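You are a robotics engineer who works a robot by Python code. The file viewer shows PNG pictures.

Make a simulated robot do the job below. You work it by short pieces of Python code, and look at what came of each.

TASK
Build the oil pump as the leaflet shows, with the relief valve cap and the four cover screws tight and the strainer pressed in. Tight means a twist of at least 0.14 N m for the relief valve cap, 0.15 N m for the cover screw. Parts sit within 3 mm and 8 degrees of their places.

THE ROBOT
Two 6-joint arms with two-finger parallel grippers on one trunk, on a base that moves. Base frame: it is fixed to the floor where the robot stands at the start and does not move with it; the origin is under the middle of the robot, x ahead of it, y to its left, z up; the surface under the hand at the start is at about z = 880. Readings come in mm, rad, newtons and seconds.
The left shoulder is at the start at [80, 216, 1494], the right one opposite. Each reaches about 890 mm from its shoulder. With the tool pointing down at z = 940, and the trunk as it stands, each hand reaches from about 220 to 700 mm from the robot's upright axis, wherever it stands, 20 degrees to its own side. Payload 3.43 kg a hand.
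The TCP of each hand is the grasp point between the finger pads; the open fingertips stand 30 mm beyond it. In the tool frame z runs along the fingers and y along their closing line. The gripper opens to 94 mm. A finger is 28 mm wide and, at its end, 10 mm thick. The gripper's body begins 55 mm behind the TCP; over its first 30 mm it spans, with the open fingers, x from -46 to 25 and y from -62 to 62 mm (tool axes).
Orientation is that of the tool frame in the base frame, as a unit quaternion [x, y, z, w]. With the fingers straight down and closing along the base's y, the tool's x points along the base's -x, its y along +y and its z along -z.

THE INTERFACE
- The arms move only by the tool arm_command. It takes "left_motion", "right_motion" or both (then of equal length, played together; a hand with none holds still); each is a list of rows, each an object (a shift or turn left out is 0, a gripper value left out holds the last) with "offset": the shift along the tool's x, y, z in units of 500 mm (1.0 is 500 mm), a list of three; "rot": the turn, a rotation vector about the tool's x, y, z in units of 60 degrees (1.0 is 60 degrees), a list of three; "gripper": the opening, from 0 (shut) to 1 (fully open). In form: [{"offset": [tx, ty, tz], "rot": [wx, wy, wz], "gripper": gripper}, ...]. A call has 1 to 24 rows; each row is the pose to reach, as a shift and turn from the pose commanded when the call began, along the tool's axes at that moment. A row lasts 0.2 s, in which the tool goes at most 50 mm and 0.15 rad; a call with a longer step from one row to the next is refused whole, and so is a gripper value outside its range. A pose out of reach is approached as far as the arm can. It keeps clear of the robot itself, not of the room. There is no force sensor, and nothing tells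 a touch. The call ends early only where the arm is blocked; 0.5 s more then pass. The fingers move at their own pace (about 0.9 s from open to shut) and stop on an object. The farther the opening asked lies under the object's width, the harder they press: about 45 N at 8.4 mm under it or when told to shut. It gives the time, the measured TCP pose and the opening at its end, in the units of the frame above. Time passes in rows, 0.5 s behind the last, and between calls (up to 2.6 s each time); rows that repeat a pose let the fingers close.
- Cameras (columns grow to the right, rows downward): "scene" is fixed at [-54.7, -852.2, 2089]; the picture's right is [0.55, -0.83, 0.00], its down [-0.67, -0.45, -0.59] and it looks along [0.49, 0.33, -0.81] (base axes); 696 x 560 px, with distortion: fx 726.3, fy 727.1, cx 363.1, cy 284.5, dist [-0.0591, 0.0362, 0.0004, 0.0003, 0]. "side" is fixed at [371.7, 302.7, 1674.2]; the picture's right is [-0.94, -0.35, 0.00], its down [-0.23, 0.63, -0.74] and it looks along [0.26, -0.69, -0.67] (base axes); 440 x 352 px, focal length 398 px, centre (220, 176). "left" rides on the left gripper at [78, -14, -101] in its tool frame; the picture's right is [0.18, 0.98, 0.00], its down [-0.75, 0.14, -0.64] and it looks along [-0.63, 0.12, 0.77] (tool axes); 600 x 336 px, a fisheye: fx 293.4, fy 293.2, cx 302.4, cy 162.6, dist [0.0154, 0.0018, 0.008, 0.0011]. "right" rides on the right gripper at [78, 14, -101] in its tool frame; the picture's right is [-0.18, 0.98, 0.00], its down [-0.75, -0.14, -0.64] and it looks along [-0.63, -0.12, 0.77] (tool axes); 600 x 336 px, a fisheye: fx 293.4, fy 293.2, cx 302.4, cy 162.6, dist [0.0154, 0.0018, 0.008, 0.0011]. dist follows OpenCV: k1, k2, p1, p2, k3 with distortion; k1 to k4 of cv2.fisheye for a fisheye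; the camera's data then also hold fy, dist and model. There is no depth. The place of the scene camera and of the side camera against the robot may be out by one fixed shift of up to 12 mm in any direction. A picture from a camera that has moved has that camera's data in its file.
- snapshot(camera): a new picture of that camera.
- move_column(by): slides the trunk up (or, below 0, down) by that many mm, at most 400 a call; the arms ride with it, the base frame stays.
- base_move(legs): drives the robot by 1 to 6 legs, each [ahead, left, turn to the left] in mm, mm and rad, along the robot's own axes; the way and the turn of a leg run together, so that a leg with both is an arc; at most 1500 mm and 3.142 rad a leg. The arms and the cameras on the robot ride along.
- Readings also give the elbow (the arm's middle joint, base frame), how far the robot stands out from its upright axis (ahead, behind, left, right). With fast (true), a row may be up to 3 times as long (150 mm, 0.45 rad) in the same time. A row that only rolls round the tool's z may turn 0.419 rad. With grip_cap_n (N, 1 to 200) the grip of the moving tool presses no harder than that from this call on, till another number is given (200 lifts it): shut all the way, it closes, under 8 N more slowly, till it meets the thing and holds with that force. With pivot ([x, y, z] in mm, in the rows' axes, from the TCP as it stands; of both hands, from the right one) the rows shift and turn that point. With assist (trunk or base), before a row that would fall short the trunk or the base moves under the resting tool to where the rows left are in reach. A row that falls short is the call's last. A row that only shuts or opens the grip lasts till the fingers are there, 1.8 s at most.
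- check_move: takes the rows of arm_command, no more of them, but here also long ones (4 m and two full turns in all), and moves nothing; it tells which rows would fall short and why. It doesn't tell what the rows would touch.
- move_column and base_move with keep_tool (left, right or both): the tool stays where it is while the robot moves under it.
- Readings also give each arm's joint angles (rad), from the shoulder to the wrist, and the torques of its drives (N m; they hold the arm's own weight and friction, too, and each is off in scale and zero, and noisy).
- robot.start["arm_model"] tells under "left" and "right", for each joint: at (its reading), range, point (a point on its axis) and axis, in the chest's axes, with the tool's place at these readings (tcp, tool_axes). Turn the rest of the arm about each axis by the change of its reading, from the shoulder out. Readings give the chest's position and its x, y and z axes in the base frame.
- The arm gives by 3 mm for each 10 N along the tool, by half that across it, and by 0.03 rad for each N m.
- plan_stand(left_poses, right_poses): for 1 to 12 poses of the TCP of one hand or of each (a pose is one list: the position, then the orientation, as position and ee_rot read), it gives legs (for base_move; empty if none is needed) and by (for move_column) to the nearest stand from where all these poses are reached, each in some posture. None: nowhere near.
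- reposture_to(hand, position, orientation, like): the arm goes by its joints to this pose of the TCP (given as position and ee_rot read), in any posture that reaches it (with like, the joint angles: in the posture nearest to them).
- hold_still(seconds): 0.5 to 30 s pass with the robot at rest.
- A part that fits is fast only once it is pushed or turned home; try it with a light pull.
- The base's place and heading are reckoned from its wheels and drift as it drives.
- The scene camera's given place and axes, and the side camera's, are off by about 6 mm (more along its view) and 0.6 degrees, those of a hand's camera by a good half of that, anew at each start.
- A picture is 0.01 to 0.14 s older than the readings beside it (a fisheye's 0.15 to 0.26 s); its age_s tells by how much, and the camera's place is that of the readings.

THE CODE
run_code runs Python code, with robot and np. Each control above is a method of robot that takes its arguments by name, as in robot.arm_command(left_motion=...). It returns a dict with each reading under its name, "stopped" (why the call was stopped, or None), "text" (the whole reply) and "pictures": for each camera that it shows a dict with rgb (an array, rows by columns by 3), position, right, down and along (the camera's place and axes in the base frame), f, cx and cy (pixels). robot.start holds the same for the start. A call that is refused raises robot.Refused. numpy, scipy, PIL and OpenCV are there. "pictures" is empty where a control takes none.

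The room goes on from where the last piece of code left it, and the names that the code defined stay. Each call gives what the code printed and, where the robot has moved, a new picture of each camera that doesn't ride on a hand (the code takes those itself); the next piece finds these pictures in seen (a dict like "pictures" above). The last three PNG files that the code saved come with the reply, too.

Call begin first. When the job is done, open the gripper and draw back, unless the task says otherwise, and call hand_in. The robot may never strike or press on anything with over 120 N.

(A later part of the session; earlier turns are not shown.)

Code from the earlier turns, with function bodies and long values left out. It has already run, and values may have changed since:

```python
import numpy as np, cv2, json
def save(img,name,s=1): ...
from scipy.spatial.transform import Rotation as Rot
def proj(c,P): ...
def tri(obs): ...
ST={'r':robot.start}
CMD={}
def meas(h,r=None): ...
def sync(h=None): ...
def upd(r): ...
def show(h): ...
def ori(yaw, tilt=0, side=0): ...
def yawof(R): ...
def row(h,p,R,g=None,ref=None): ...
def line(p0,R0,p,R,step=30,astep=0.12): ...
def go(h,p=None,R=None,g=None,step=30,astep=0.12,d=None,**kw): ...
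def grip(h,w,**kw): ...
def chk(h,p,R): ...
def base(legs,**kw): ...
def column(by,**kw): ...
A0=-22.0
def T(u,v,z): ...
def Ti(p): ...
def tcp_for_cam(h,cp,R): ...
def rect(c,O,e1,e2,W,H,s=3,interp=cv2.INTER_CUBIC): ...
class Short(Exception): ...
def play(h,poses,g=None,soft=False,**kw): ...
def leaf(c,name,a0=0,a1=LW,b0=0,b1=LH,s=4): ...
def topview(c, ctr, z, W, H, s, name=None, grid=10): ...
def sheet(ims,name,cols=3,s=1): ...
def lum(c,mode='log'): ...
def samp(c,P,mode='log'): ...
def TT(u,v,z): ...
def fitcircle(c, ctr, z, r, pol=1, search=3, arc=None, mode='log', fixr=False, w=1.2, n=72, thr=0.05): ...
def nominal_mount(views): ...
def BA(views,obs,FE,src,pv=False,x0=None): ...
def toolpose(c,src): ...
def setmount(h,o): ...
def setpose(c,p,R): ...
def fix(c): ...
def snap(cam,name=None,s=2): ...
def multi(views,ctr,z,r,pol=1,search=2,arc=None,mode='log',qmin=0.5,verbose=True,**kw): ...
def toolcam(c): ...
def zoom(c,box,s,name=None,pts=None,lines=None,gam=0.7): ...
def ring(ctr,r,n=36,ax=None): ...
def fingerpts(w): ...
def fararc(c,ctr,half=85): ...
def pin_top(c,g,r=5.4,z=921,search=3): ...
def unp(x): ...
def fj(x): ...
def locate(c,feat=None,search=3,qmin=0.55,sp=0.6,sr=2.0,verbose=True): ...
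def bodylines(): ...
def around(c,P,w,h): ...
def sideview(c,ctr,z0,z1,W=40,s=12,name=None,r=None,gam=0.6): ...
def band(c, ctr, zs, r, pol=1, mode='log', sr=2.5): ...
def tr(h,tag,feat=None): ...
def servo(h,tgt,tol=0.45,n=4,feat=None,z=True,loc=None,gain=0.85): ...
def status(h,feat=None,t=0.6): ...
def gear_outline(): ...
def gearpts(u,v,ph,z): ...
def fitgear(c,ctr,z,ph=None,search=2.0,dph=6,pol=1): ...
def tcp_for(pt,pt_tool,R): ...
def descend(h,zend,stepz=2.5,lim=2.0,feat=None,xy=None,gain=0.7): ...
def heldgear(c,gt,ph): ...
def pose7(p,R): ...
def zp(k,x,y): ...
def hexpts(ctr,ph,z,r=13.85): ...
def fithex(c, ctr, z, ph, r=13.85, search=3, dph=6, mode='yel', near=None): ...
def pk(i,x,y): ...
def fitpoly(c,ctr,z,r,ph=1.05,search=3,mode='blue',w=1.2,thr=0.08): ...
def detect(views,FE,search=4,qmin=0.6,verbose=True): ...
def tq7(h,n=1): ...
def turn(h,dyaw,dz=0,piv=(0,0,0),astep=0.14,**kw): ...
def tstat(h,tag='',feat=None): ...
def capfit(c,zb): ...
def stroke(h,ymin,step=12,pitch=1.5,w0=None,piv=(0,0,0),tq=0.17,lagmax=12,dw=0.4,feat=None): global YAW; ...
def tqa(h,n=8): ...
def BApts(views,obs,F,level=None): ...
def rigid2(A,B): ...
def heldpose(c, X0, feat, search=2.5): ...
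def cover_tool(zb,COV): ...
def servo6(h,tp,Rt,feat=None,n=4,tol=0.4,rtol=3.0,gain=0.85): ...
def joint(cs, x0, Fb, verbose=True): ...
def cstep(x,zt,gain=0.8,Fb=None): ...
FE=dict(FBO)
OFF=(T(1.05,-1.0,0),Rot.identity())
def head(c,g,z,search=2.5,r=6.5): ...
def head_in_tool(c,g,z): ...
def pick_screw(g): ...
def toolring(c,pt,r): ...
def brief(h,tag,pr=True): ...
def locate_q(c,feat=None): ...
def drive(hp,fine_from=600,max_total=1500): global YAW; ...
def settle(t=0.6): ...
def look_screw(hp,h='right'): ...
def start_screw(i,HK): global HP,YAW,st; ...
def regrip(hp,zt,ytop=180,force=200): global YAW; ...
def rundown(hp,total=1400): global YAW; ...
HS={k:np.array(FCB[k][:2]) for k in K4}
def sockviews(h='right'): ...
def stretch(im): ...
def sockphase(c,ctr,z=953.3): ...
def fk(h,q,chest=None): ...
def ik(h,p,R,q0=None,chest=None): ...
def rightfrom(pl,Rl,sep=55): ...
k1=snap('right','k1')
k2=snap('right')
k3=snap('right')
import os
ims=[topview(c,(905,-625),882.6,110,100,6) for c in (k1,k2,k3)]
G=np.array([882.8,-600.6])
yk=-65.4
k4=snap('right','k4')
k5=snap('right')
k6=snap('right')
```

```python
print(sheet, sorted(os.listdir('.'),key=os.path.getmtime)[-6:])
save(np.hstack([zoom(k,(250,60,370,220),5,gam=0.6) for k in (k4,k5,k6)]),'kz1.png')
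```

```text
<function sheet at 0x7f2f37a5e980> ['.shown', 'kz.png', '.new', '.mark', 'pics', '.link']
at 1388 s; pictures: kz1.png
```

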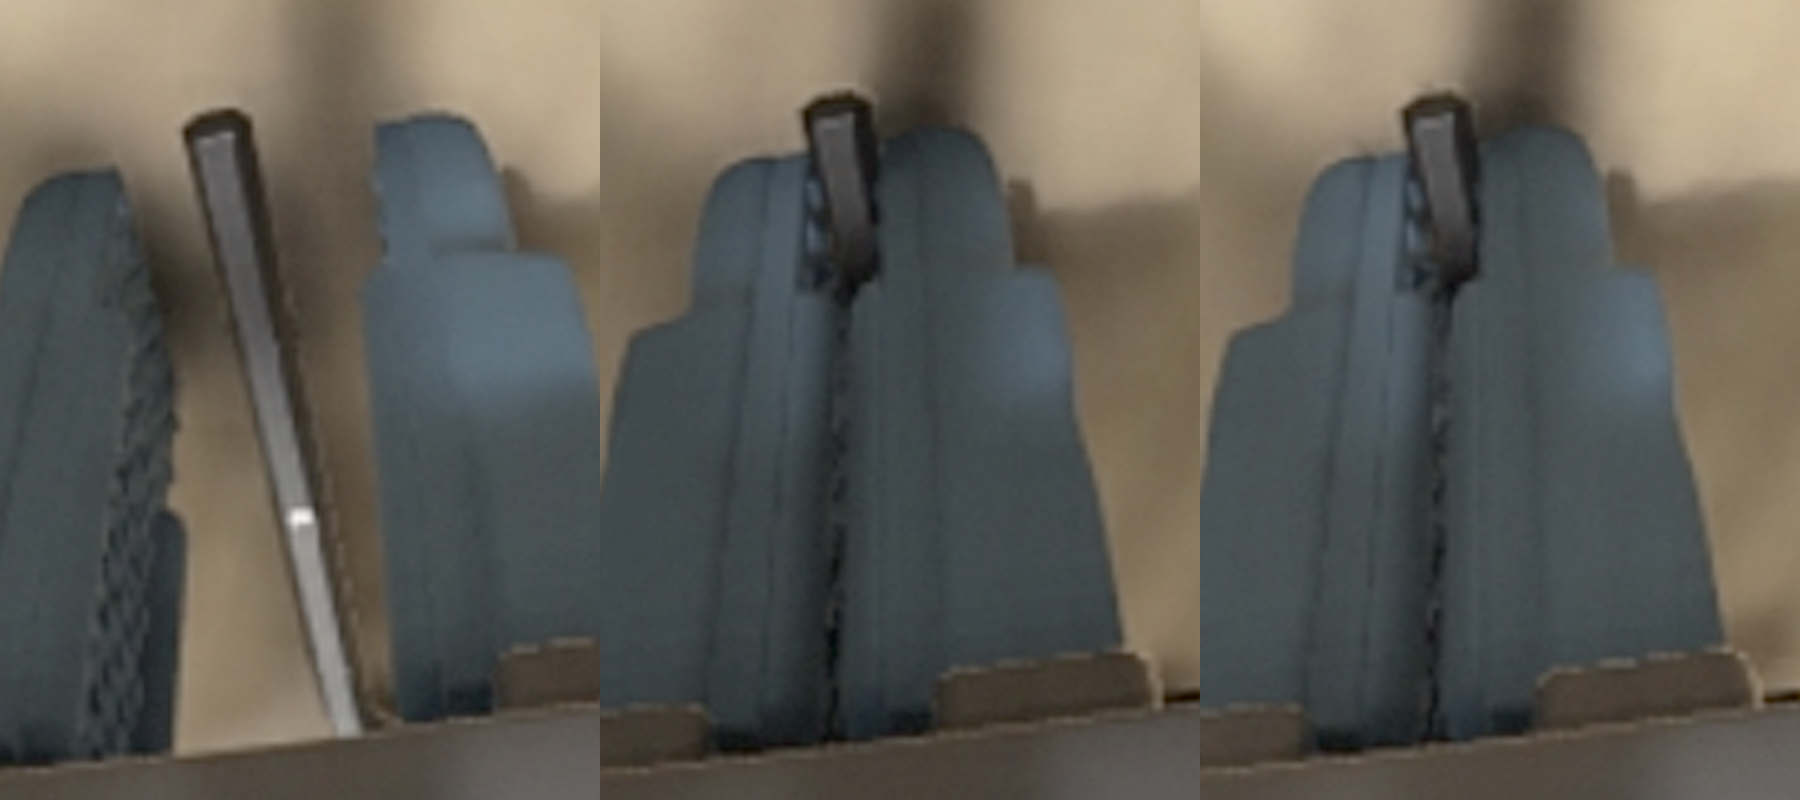

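```python
go('right',d=[0,0,35],step=8)
go('right',T(G[0]-30,G[1]+10,950),step=12)
column(68); settle(1.5); sync()
base([[-90,0,0]]); settle(1.0); sync()
show('right'); show('left'); k7=snap('right','k7')
def jposes(h,qt,pt,Rt,q0=None,p0=None,R0=None,da=0.09):
    q0=np.array(ST['r'][h+'_joint angles'] if q0 is None else q0,float)
    if p0 is None: p0,R0=CMD[h]
    a0,B0,_=fk(h,q0); a1,B1,_=fk(h,qt)
    N=400; full=[]
    for k in range(1,N+1):
        s=k/N; a,Bq,_=fk(h,q0+(qt-q0)*s)
        dR=Rot.from_rotvec((B0.inv()*R0).as_rotvec()*(1-s)+(B1.inv()*Rt).as_rotvec()*s)
        full.append((a+(p0-a0)*(1-s)+(pt-a1)*s,Bq*dR))
    out=[];lp,lR=p0,R0
    for p,R in full:
        if np.linalg.norm(p-lp)>22 or (lR.inv()*R).magnitude()>da: out.append((p,R)); lp,lR=p,R
    out.append((pt,Rt)); return out
BODY=np.array([[x,y,z] for x in(-46,25) for y in(-62,62) for z in(-55,-85)]+[[100,14,-101],[100,-14,-101],[0,0,30],[-72,0,27],[-72,33,27]]+[[x,y,-205] for x in(-45,45) for y in(-45,45)],float)
for (u,v,z,yaw,tilt) in [(700,-330,1040,-30,25),(700,-330,1040,-45,25),(690,-330,1020,-30,15),(690,-330,1020,-40,15),(690,-330,1020,-20,15)]:
    Rl=ori(A0+yaw,tilt); pl=T(u,v,z); pr,Rr=rightfrom(pl,Rl)
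    ql,r1,m1=ik('left',pl,Rl); qr,r2,m2=ik('right',pr,Rr,q0=[0.54,0.24,0,1.05,1.57,-1.58,2.34])
    ps=jposes('right',qr,pr,Rr)
    zz=min((p+R.apply(BODY))[:,2].min() for p,R in ps)
    print((u,v,z,yaw,tilt),ql.round(2),round(m1,2),qr.round(2),round(r2,4),round(m2,2),len(ps),'minz',zz,'tcp',Ti(pr))
```

```text
chest [222.1, -199.8, 1485.5]
base [140.5, -170.2, -0.38] [618.0, 354.0, 367.0, 543.0]
right t 1396.0 p [ 487.8 -834.9 1015.5] z-axis [-0. -0. -1.] yaw -87.6 w 6.1 q [0.515, 0.62, 0.0, 1.098, 0.0, -1.719, 0.637] err [0. 0. 0.]
left t 1396.0 p [ 686.1  -60.7 1051.7] z-axis [ 0.36 -0.22 -0.91] yaw -31.7 w 0.0 q [0.325, -0.049, 0.0, 2.11, 0.208, -1.672, -0.44] err [0. 0. 0.]
(700, -330, 1040, -30, 25) [-0.86  0.53  0.    1.27 -0.14 -1.38  0.33] 0.63 [ 0.6   0.27  0.    1.1   1.56 -1.64  2.49] 0.0 0.36 28 minz 908.0730017986446 tcp [ 737.72 -382.95 1043.31]
(700, -330, 1040, -45, 25) [-0.82  0.52  0.    1.29 -0.01 -1.37  0.02] 0.64 [ 0.63  0.08  0.    1.35  1.6  -1.42  2.55] 0.0 0.45 30 minz 904.074686875699 tcp [ 722.73 -390.91 1043.31]
(690, -330, 1020, -30, 15) [-0.85  0.61  0.    1.1  -0.08 -1.46  0.32] 0.54 [ 0.61  0.28  0.    0.97  1.54 -1.65  2.56] 0.0 0.35 29 minz 890.7165235475375 tcp [ 727.44 -382.79 1012.98]
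(690, -330, 1020, -40, 15) [-0.84  0.6   0.    1.11 -0.04 -1.46  0.13] 0.55 [ 0.64  0.14  0.    1.16  1.59 -1.51  2.61] 0.0 0.39 30 minz 887.5526652403111 tcp [ 717.7  -388.49 1012.98]
(690, -330, 1020, -20, 15) [-0.87  0.62  0.    1.08 -0.13 -1.47  0.51] 0.53 [ 0.58  0.44  0.    0.73  1.48 -1.78  2.46] 0.0 0.23 28 minz 892.9856795131523 tcp [ 736.04 -375.49 1012.98]
at 1396 s; pictures: scene, side, k7.png
```

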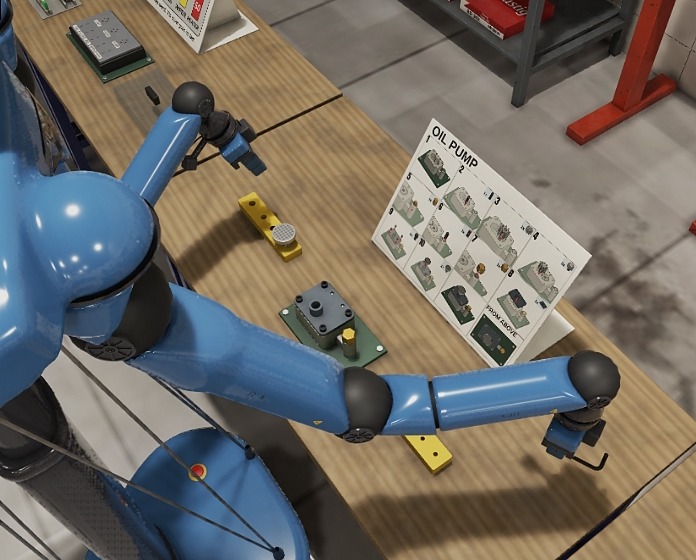

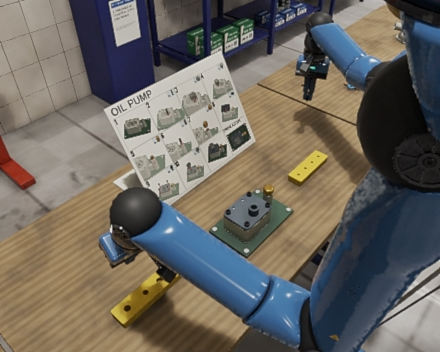

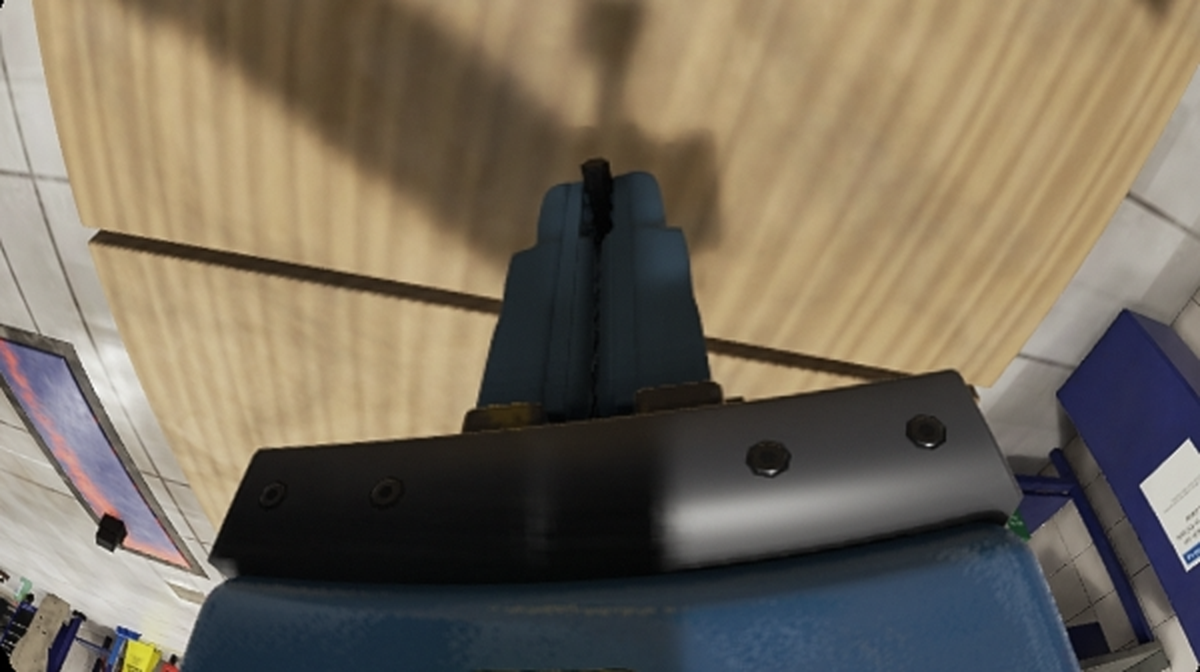

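```python
RlH=ori(A0-35,20); plH=T(695,-330,1045); prH,RrH=rightfrom(plH,RlH)
qr,r2,m2=ik('right',prH,RrH,q0=[0.54,0.24,0,1.05,1.57,-1.58,2.34])
ps=jposes('right',qr,prH,RrH); n=len(ps)
ps=[(p+[0,0,55*np.sin(np.pi*(k+1)/n)],R) for k,(p,R) in enumerate(ps)]
q=np.array(ST['r']['right_joint angles']); ok=True
for k,(p,R) in enumerate(ps):
    q,res,m=ik('right',p,R,q0=q); Bp=Ti(p+R.apply(BODY))
    if k%3==0 or k==n-1: print(k,Ti(p).round(0),q.round(2),round(res,4),round(m,2),'minz %.0f maxu %.0f'%(Bp[:,2].min(),Bp[:,0].max()))
    ok&= res<1e-3 and m>0.08 and Bp[:,2].min()>935
print(ok)
RPATH=[CMD['right']]+ps
if ok:
    play('right',ps); settle(); show('right'); k8=snap('right','k8')
```

```text
0 [ 765. -580. 1014.] [ 0.52  0.61  0.    1.11  0.06 -1.73  0.71] 0.0 0.28 minz 984 maxu 838
3 [ 763. -546. 1014.] [ 0.53  0.56  0.    1.18  0.24 -1.76  0.95] 0.0 0.24 minz 973 maxu 826
6 [ 761. -512. 1018.] [ 0.54  0.51  0.    1.24  0.42 -1.79  1.2 ] 0.0 0.22 minz 966 maxu 815
9 [ 759. -483. 1025.] [ 0.56  0.46  0.    1.29  0.59 -1.79  1.45] 0.0 0.21 minz 963 maxu 811
12 [ 756. -456. 1032.] [ 0.57  0.41  0.    1.32  0.76 -1.78  1.69] 0.0 0.23 minz 962 maxu 804
15 [ 752. -432. 1039.] [ 0.58  0.36  0.    1.34  0.92 -1.75  1.92] 0.0 0.26 minz 960 maxu 794
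18 [ 748. -413. 1044.] [ 0.59  0.31  0.    1.35  1.08 -1.7   2.13] 0.0 0.31 minz 962 maxu 782
21 [ 743. -399. 1047.] [ 0.6   0.26  0.    1.33  1.24 -1.65  2.31] 0.0 0.36 minz 967 maxu 774
24 [ 737. -390. 1047.] [ 0.61  0.22  0.    1.29  1.39 -1.61  2.46] 0.0 0.4 minz 975 maxu 765
27 [ 729. -386. 1046.] [ 0.62  0.19  0.    1.23  1.54 -1.58  2.6 ] 0.0 0.4 minz 973 maxu 753
28 [ 728. -386. 1043.] [ 0.62  0.19  0.    1.2   1.57 -1.58  2.61] 0.0 0.39 minz 969 maxu 751
True
right t 1403.4 p [ 528.2 -629.4 1045.4] z-axis [0.84 0.54 0.  ] yaw -146.9 w 6.1 q [0.621, 0.182, 0.0, 1.216, 1.571, -1.576, 2.618] err [-2.18  1.28  2.26]
at 1403 s; pictures: scene, side, k8.png
```

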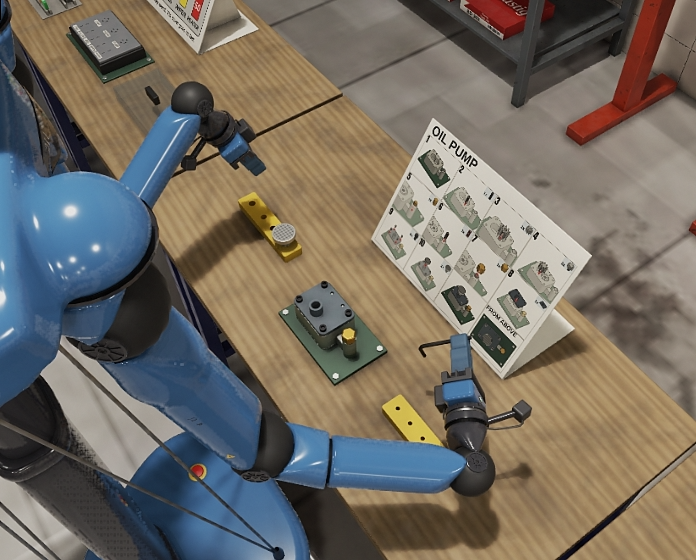

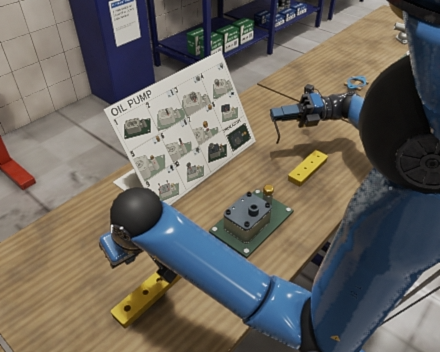

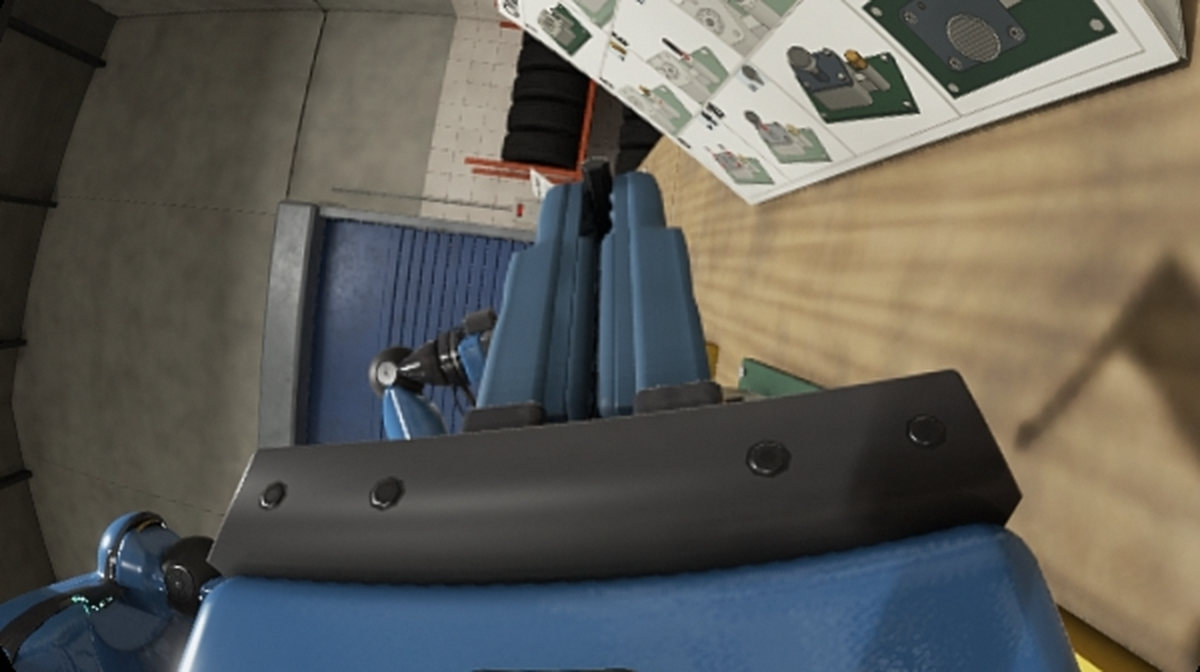

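```python
KR=np.array([[18,0,27],[-72,0,27],[-72,33,27]],float)
def keylines(p,R,K): 
    P=p+R.apply(K); return [np.linspace(P[0],P[1],30),np.linspace(P[1],P[2],12)]
print(Ti(CMD['right'][0]+CMD['right'][1].apply(KR)))
go('left',T(680,-100,1065),ori(A0-50,25),g=70,step=30)
go('left',T(700,-265,1055),ori(A0-100,20),step=20); settle(); h1=snap('left')
pr_,Rr_=meas('right')
go('left',T(650,-285,1055),ori(A0-45,20),step=15); settle(); h2=snap('left')
ims=[]
for c in (h1,h2):
    uv=proj(c,pr_+Rr_.apply([-45,10,27])); ims.append(zoom(c,(uv[0]-95,uv[1]-85,uv[0]+95,uv[1]+85),5,lines=keylines(pr_,Rr_,KR)))
save(np.hstack(ims),'hz.png')
```

```text
[[ 757.36 -373.66 1049.29]
 [ 688.08 -325.15 1018.51]
 [ 697.32 -331.63  987.5 ]]
at 1412 s; pictures: scene, side, hz.png
```

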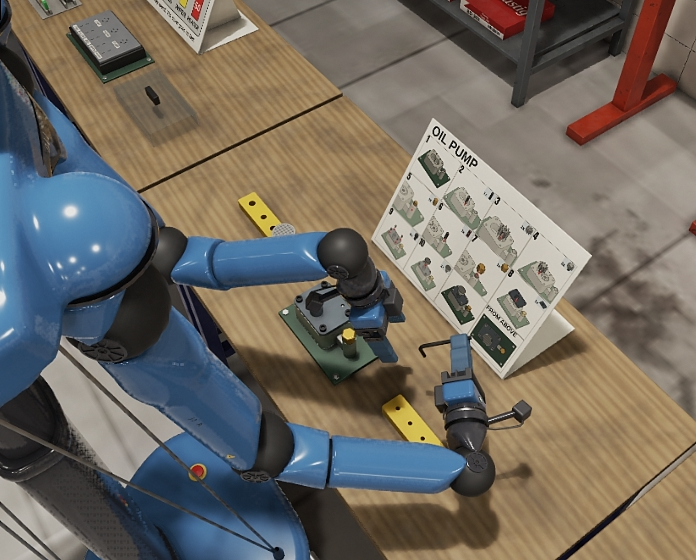

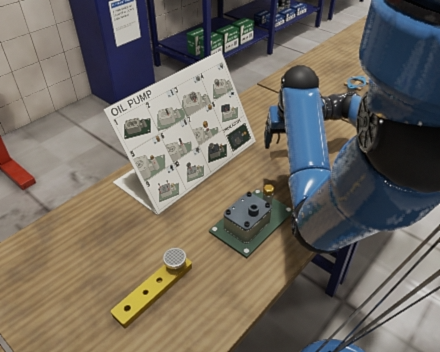

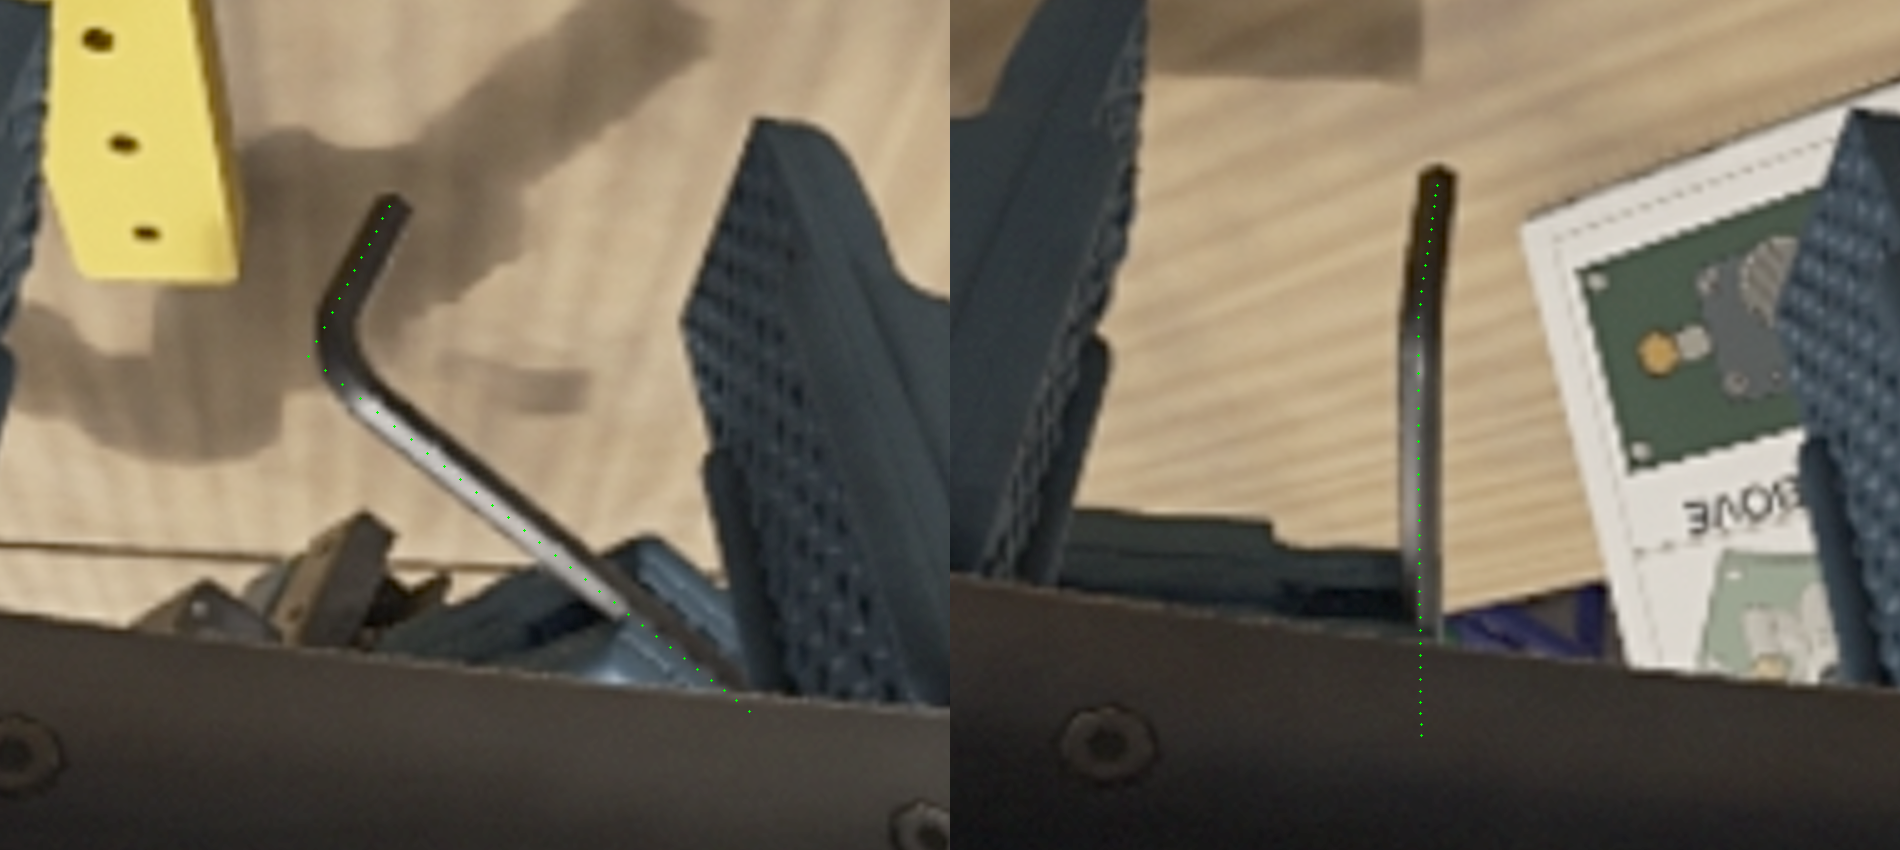

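```python
KR=np.array([[18,0,27],[-71.3,0,27],[-71.3,33,27]],float)
pr_,Rr_=meas('right'); M=Rr_.as_matrix()
xl=-M[:,0]; zl=M[:,1]; RlG=Rot.from_matrix(np.c_[xl,np.cross(zl,xl),zl])
Ck=pr_+Rr_.apply(KR[1]); plG=Ck-RlG.apply([5,0,20])
print(Ti(plG),(RlG*RlH.inv()).magnitude())
go('left',plG+RlG.apply([35,0,-30]),RlG,g=30,step=12)
go('left',plG+RlG.apply([0,0,-22]),RlG,step=8); settle(); h3=snap('left'); show('left')
pr2,Rr2=meas('right')
save(zoom(h3,(220,20,400,210),5,lines=keylines(pr_,Rr_,KR)),'hz.png')
```

```text
[ 684.38 -324.02 1041.35] 0.002164668044377095
left t 1414.7 p [ 508.2 -549.4 1064. ] z-axis [ 0.19 -0.29 -0.94] yaw -57.0 w 30.0 q [-0.855, 0.513, 0.0, 1.389, -0.084, -1.559, 0.225] err [-0.84  1.07  1.99]
at 1415 s; pictures: scene, side, hz.png
```

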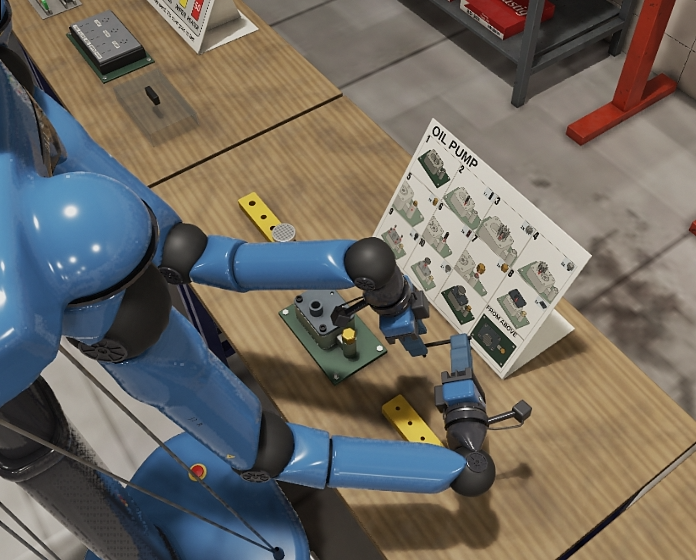

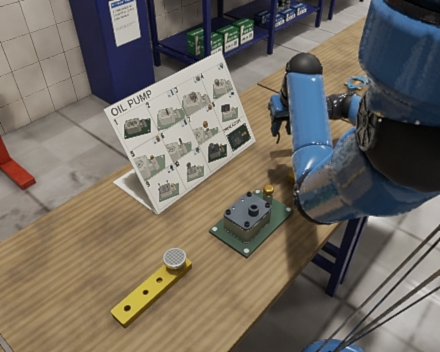

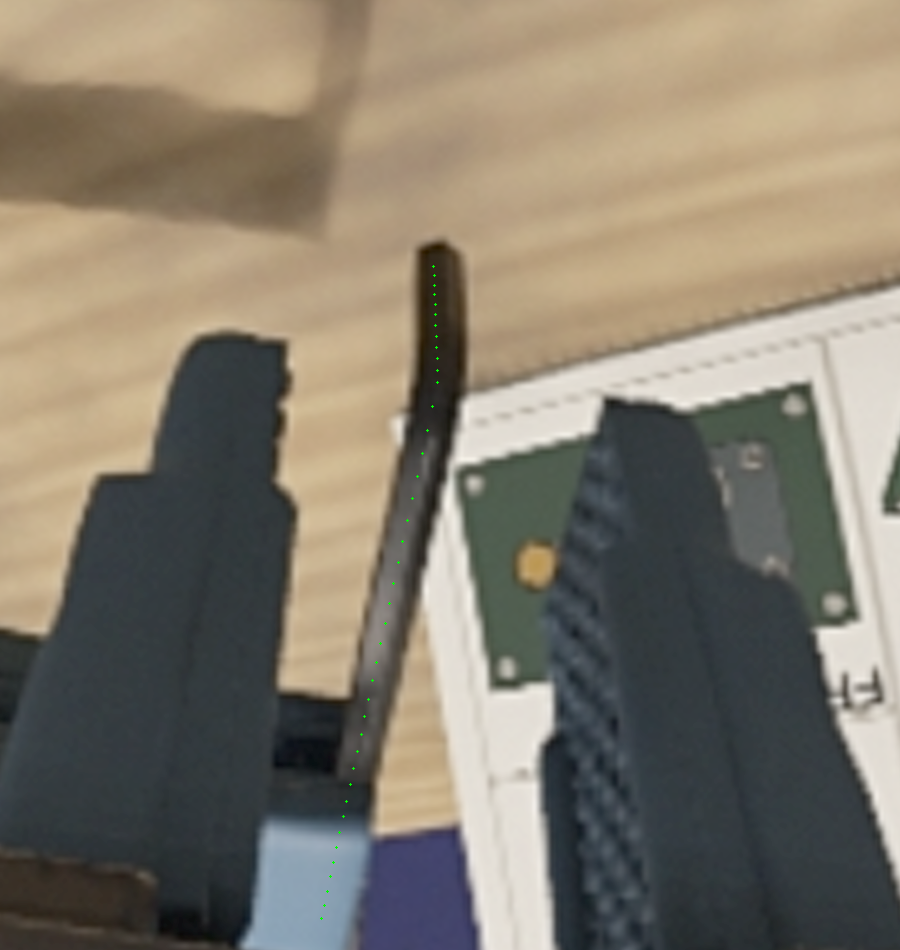

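```python
go('left',plG,RlG,step=5); settle(); h4=snap('left'); show('left')
pl_,Rl_=h4['pose']
KL=np.array([[-84.3,0,20],[5,0,20],[5,0,53]],float)
print('key in left tool',Rl_.inv().apply(pr_+Rr_.apply(KR)-pl_))
save(np.hstack([zoom(h4,(220,20,400,210),5,lines=keylines(pr_,Rr_,KR)),zoom(h4,(220,20,400,210),5,lines=keylines(pl_,Rl_,KL))]),'hz.png')
```

```text
left t 1416.6 p [ 512.8 -556.2 1043.4] z-axis [ 0.19 -0.29 -0.94] yaw -57.0 w 30.0 q [-0.852, 0.522, 0.0, 1.309, -0.084, -1.485, 0.229] err [-0.37  0.59  2.05]
key in left tool [[-85.     0.21  22.48]
 [  4.3    0.28  22.16]
 [  4.42   0.24  55.16]]
at 1417 s; pictures: scene, side, hz.png
```

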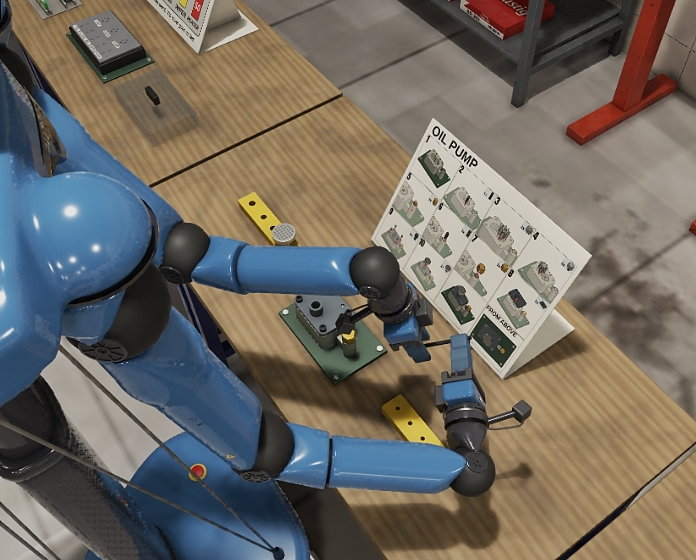

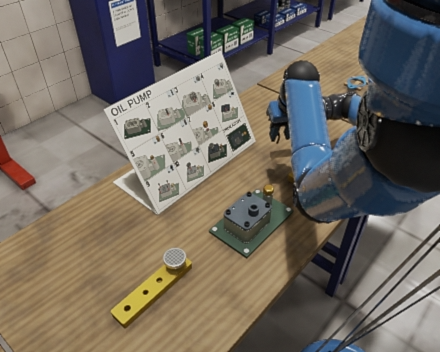

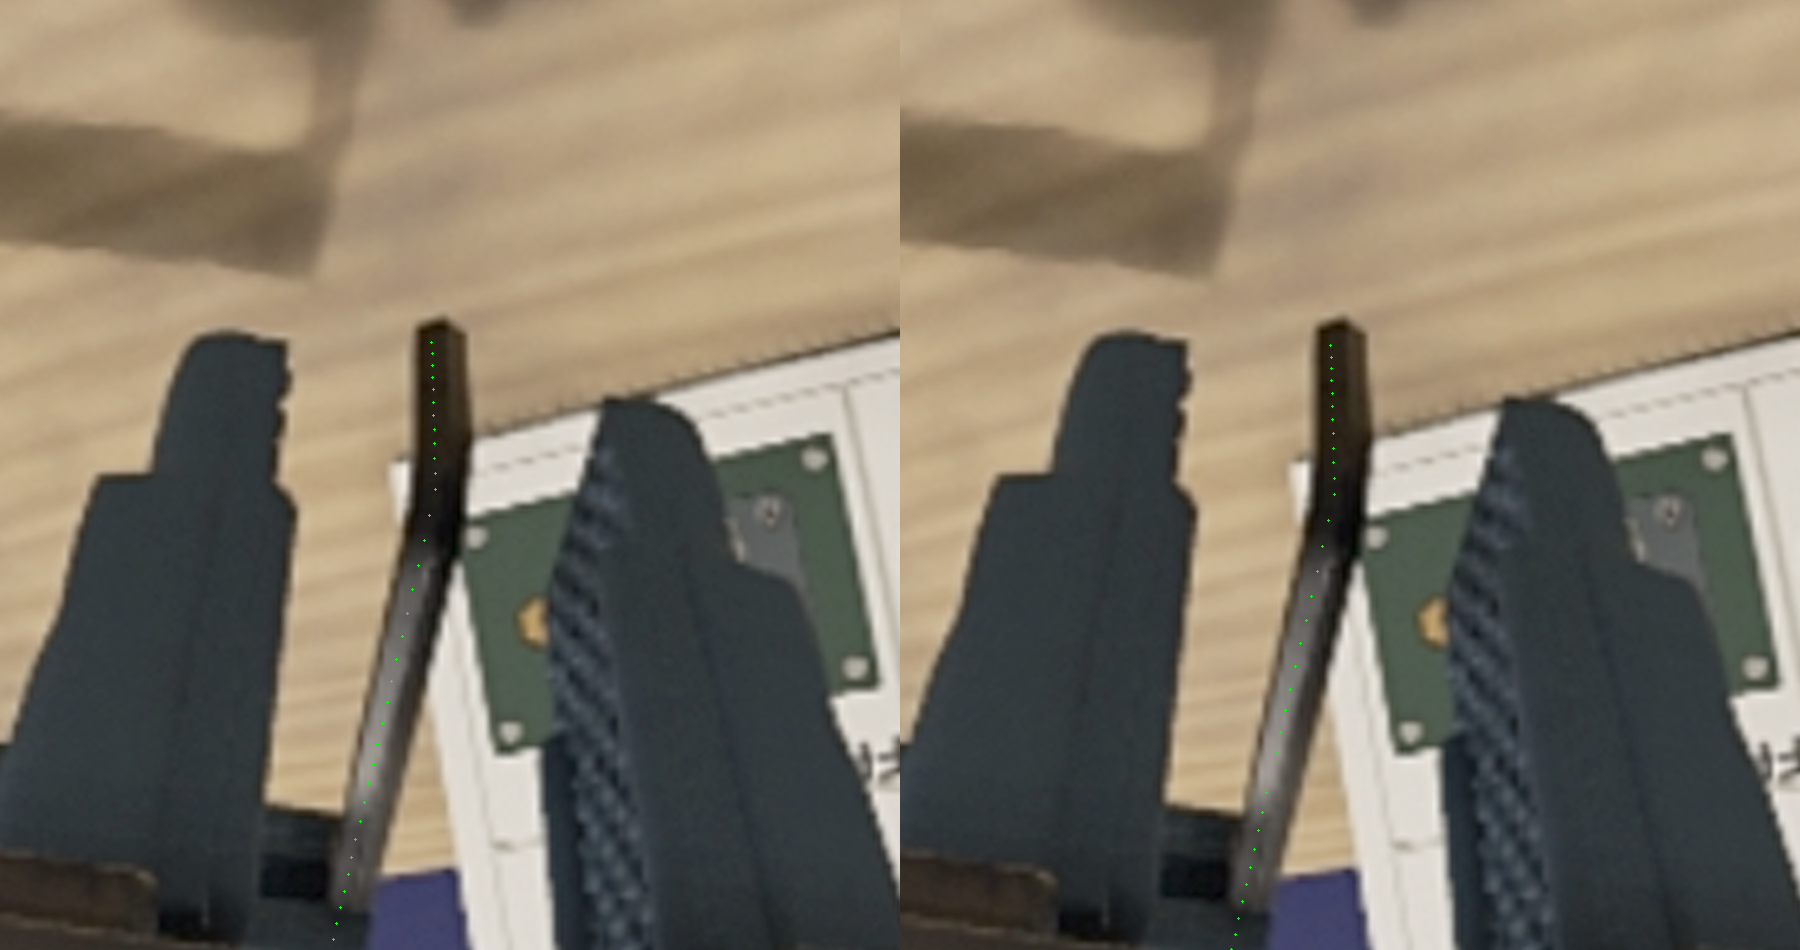

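```python
go('left',CMD['left'][0]+RlG.apply([0,0.8,3.0]),RlG,step=3); settle()
HO=dict(left=CMD['left'],right=CMD['right'])
print(grip('left',0,grip_cap_n=45)); settle(0.8); show('left'); show('right'); h5=snap('left')
if 4<ST['r']['left_width']<7.5:
    print(grip('right',26)); settle(0.6); show('left'); h6=snap('left')
    go('right',CMD['right'][0]+RrH.apply([0,0,-30]),step=8); settle(); h7=snap('left'); r7=snap('right')
    save(np.hstack([zoom(c,(250,50,370,210),5,lines=keylines(*c['pose'],KL)) for c in (h5,h6,h7)]),'hz.png')
    save(r7['rgb'],'r7.png',2)
```

```text
5.0
left t 1419.7 p [ 511.3 -556.  1039.6] z-axis [ 0.19 -0.29 -0.94] yaw -57.0 w 5.0 q [-0.85, 0.524, 0.0, 1.297, -0.084, -1.478, 0.229] err [-3.1   1.22  1.07]
right t 1419.7 p [ 528.3 -629.3 1044.6] z-axis [0.84 0.54 0.  ] yaw -146.9 w 6.1 q [0.621, 0.182, 0.0, 1.216, 1.571, -1.576, 2.62] err [-2.08  1.38  1.46]
25.8
left t 1421.1 p [ 511.9 -556.8 1039. ] z-axis [ 0.19 -0.29 -0.94] yaw -57.0 w 5.0 q [-0.85, 0.525, 0.0, 1.295, -0.084, -1.475, 0.229] err [-2.5   0.42  0.47]
at 1423 s; pictures: scene, side, hz.png, r7.png
```

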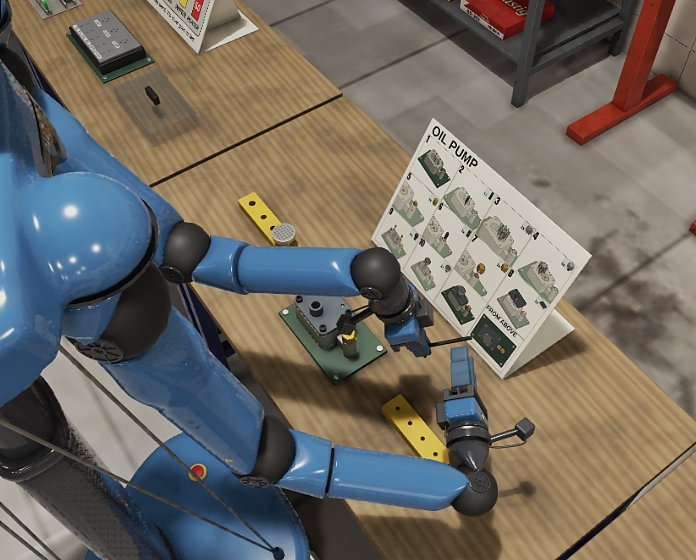

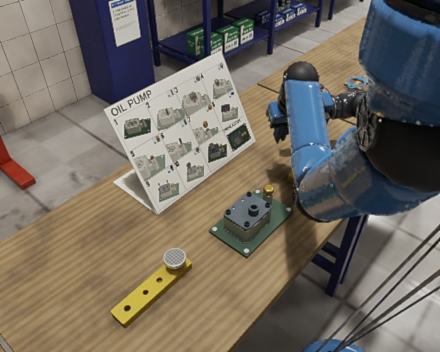

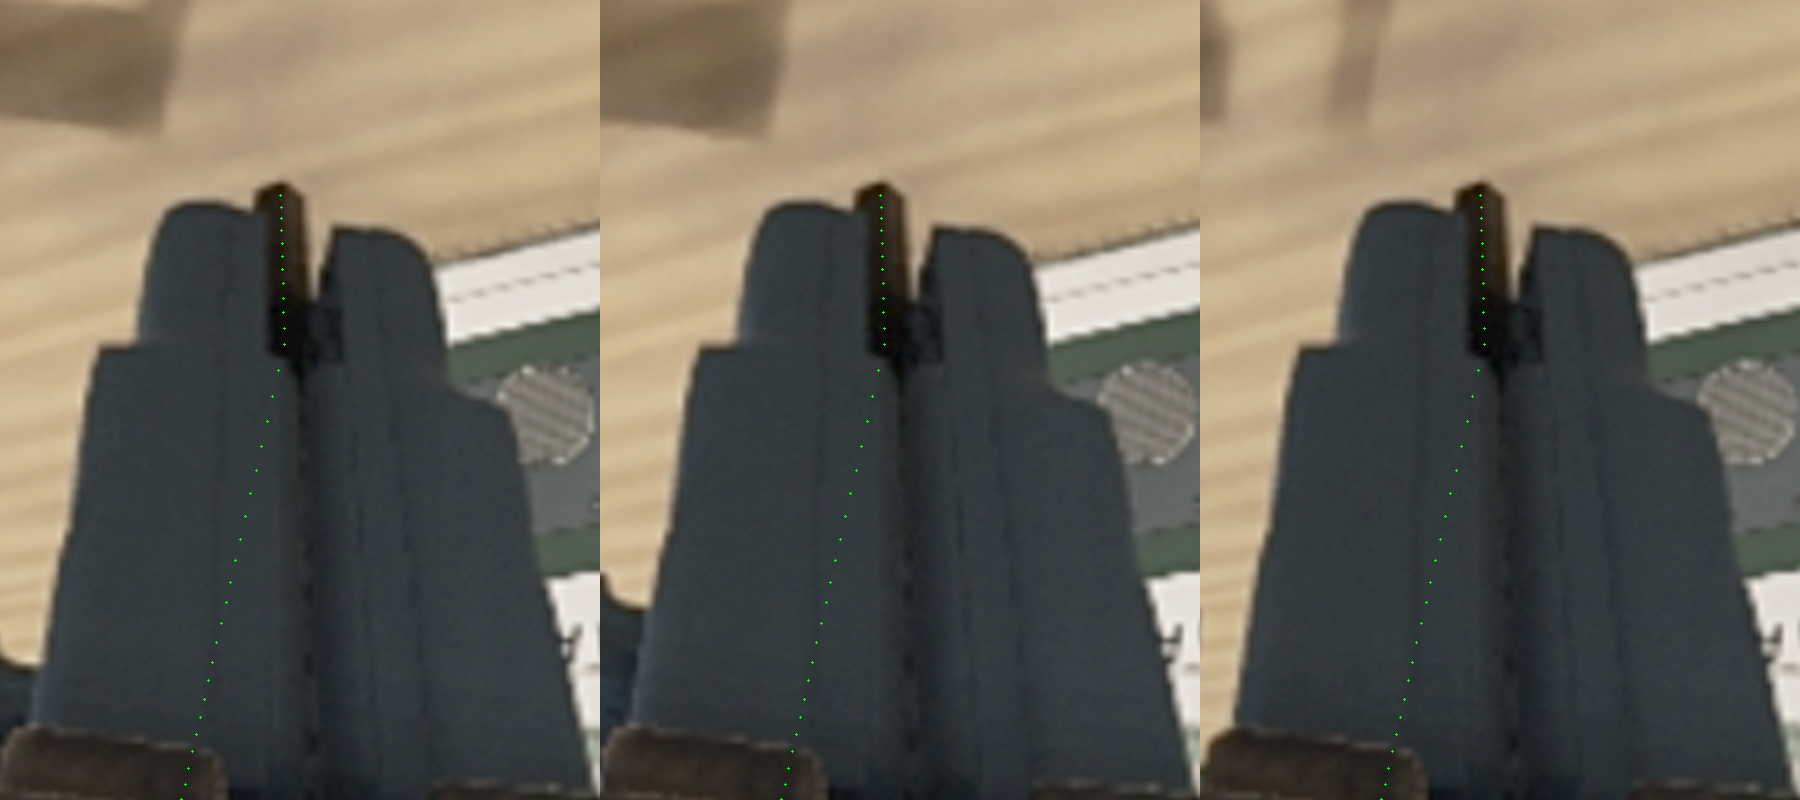

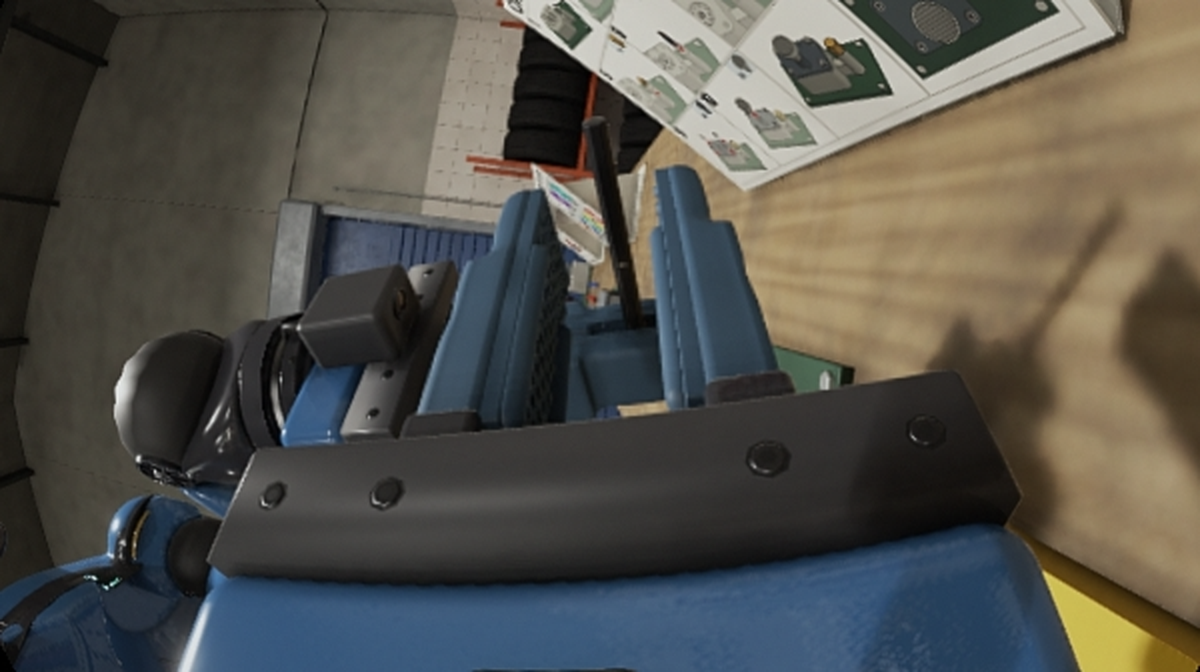

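```python
go('right',CMD['right'][0]+RrH.apply([0,0,-20]),step=10)
go('left',T(690,-220,1045),RlG,step=15)
go('left',T(690,-100,1045),ori(A0-10,20),step=20)
# right back along its way
go('right',*RPATH[-4],step=15)
play('right',RPATH[-5::-1])
go('right',T(720,-450,1000),ori(A0-10,10),g=0,step=25)
column(15); settle(1.5); sync()
show('left'); show('right')
c=snap('left','l'); detect([c],FE,search=8)
```

```text
chest [142.1, -168.1, 1500.1]
left t 1439.6 p [ 600.9 -350.1 1061.7] z-axis [ 0.29 -0.19 -0.94] yaw -32.4 w 5.0 q [-0.531, 0.169, 0.0, 1.854, -0.12, -1.684, 0.311] err [0. 0. 0.]
right t 1439.6 p [ 498.6 -685.9 1015.7] z-axis [ 0.15 -0.09 -0.98] yaw -32.2 w 0.0 q [0.304, 0.215, 0.0, 1.672, 0.024, -1.71, -0.117] err [0. 0. 0.]
0
at 1440 s; pictures: scene, side, l.png
```

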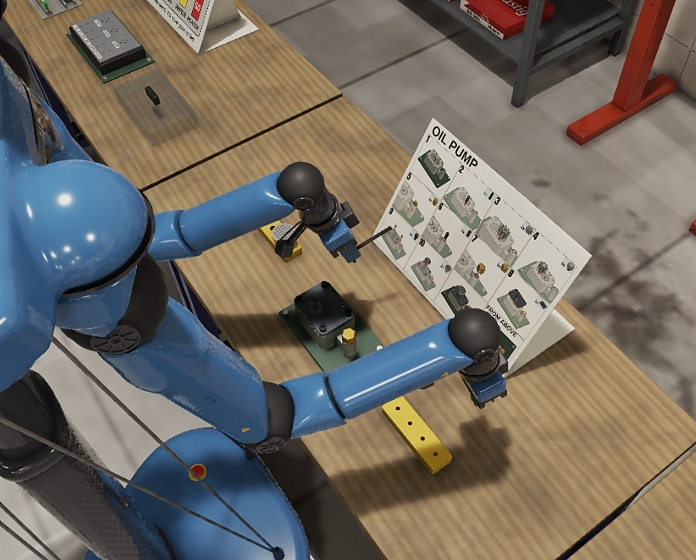

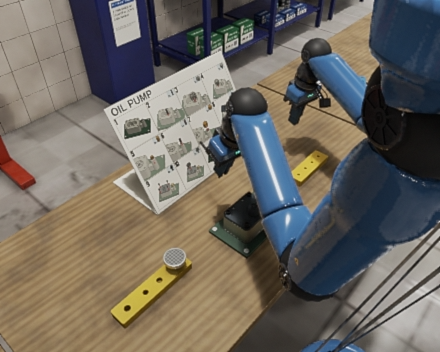

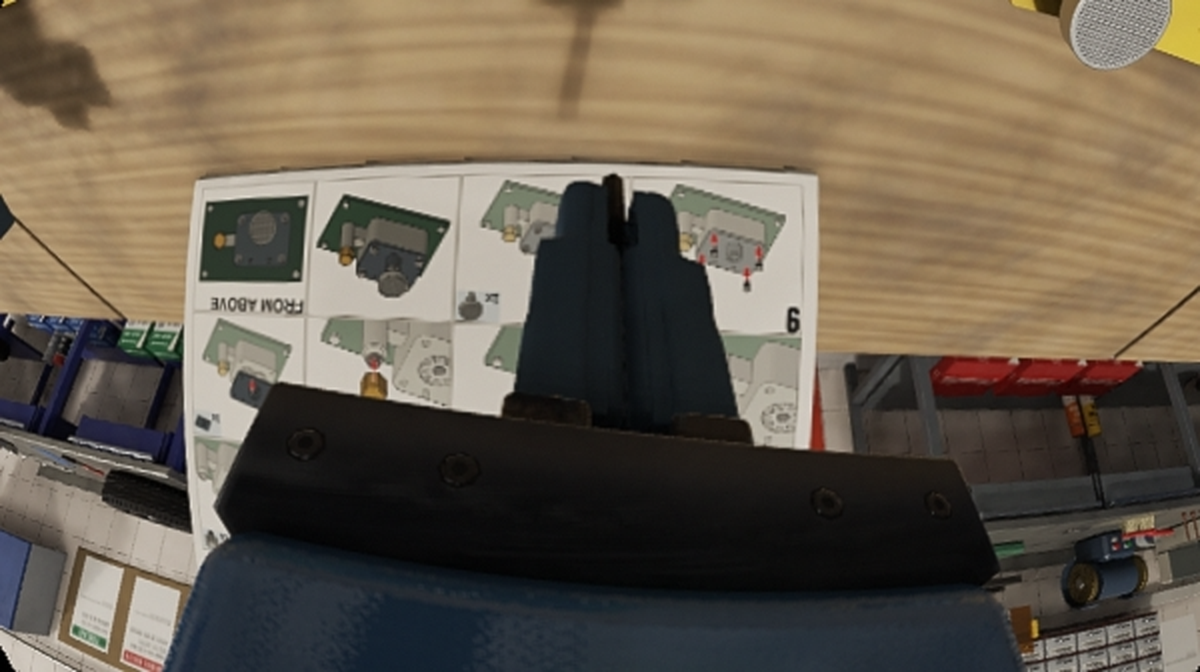

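```python
KT=np.array([5,0,52.])
R=ori(A0+5)
go('left',T(*tcp_for([HS['FL'][0],HS['FL'][1],972],KT,R)),R,step=15)
go('right',T(668,-305,985),ori(A0+40),step=20)
settle(); cl=snap('left','l'); cr=snap('right','r'); show('left')
detect([cl,cr],FE,search=8); print(OFF[0],Ti(OFF[0]),HS)
```

```text
left t 1443.4 p [ 579.4 -314.8 1024.2] z-axis [-0.01  0.   -1.  ] yaw -16.4 w 5.0 q [-0.461, 0.225, 0.0, 1.698, 0.005, -1.93, 0.553] err [ 0.57 -0.33  0.2 ]
0  bFR(672.9 -225.0 r6.4 q1.0) bFL(669.1 -48.1 r6.3 q0.8) DR(651.1 -133.0 r3.5 q0.9) DL(650.3 -97.3 r3.4 q0.7)
1  bNR(571.3 -227.5 r6.4 q1.0) bFR(673.1 -225.7 r6.4 q1.0) DR(651.6 -132.8 r3.4 q0.6)
[ 0.6  -1.32  0.  ] [ 1.05 -1.    0.  ] {'FL': array([649.51, -75.18]), 'NL': array([591.57, -76.25]), 'NR': array([ 593.03, -158.27]), 'FR': array([ 651.07, -157.23])}
at 1443 s; pictures: scene, side, l.png, r.png
```

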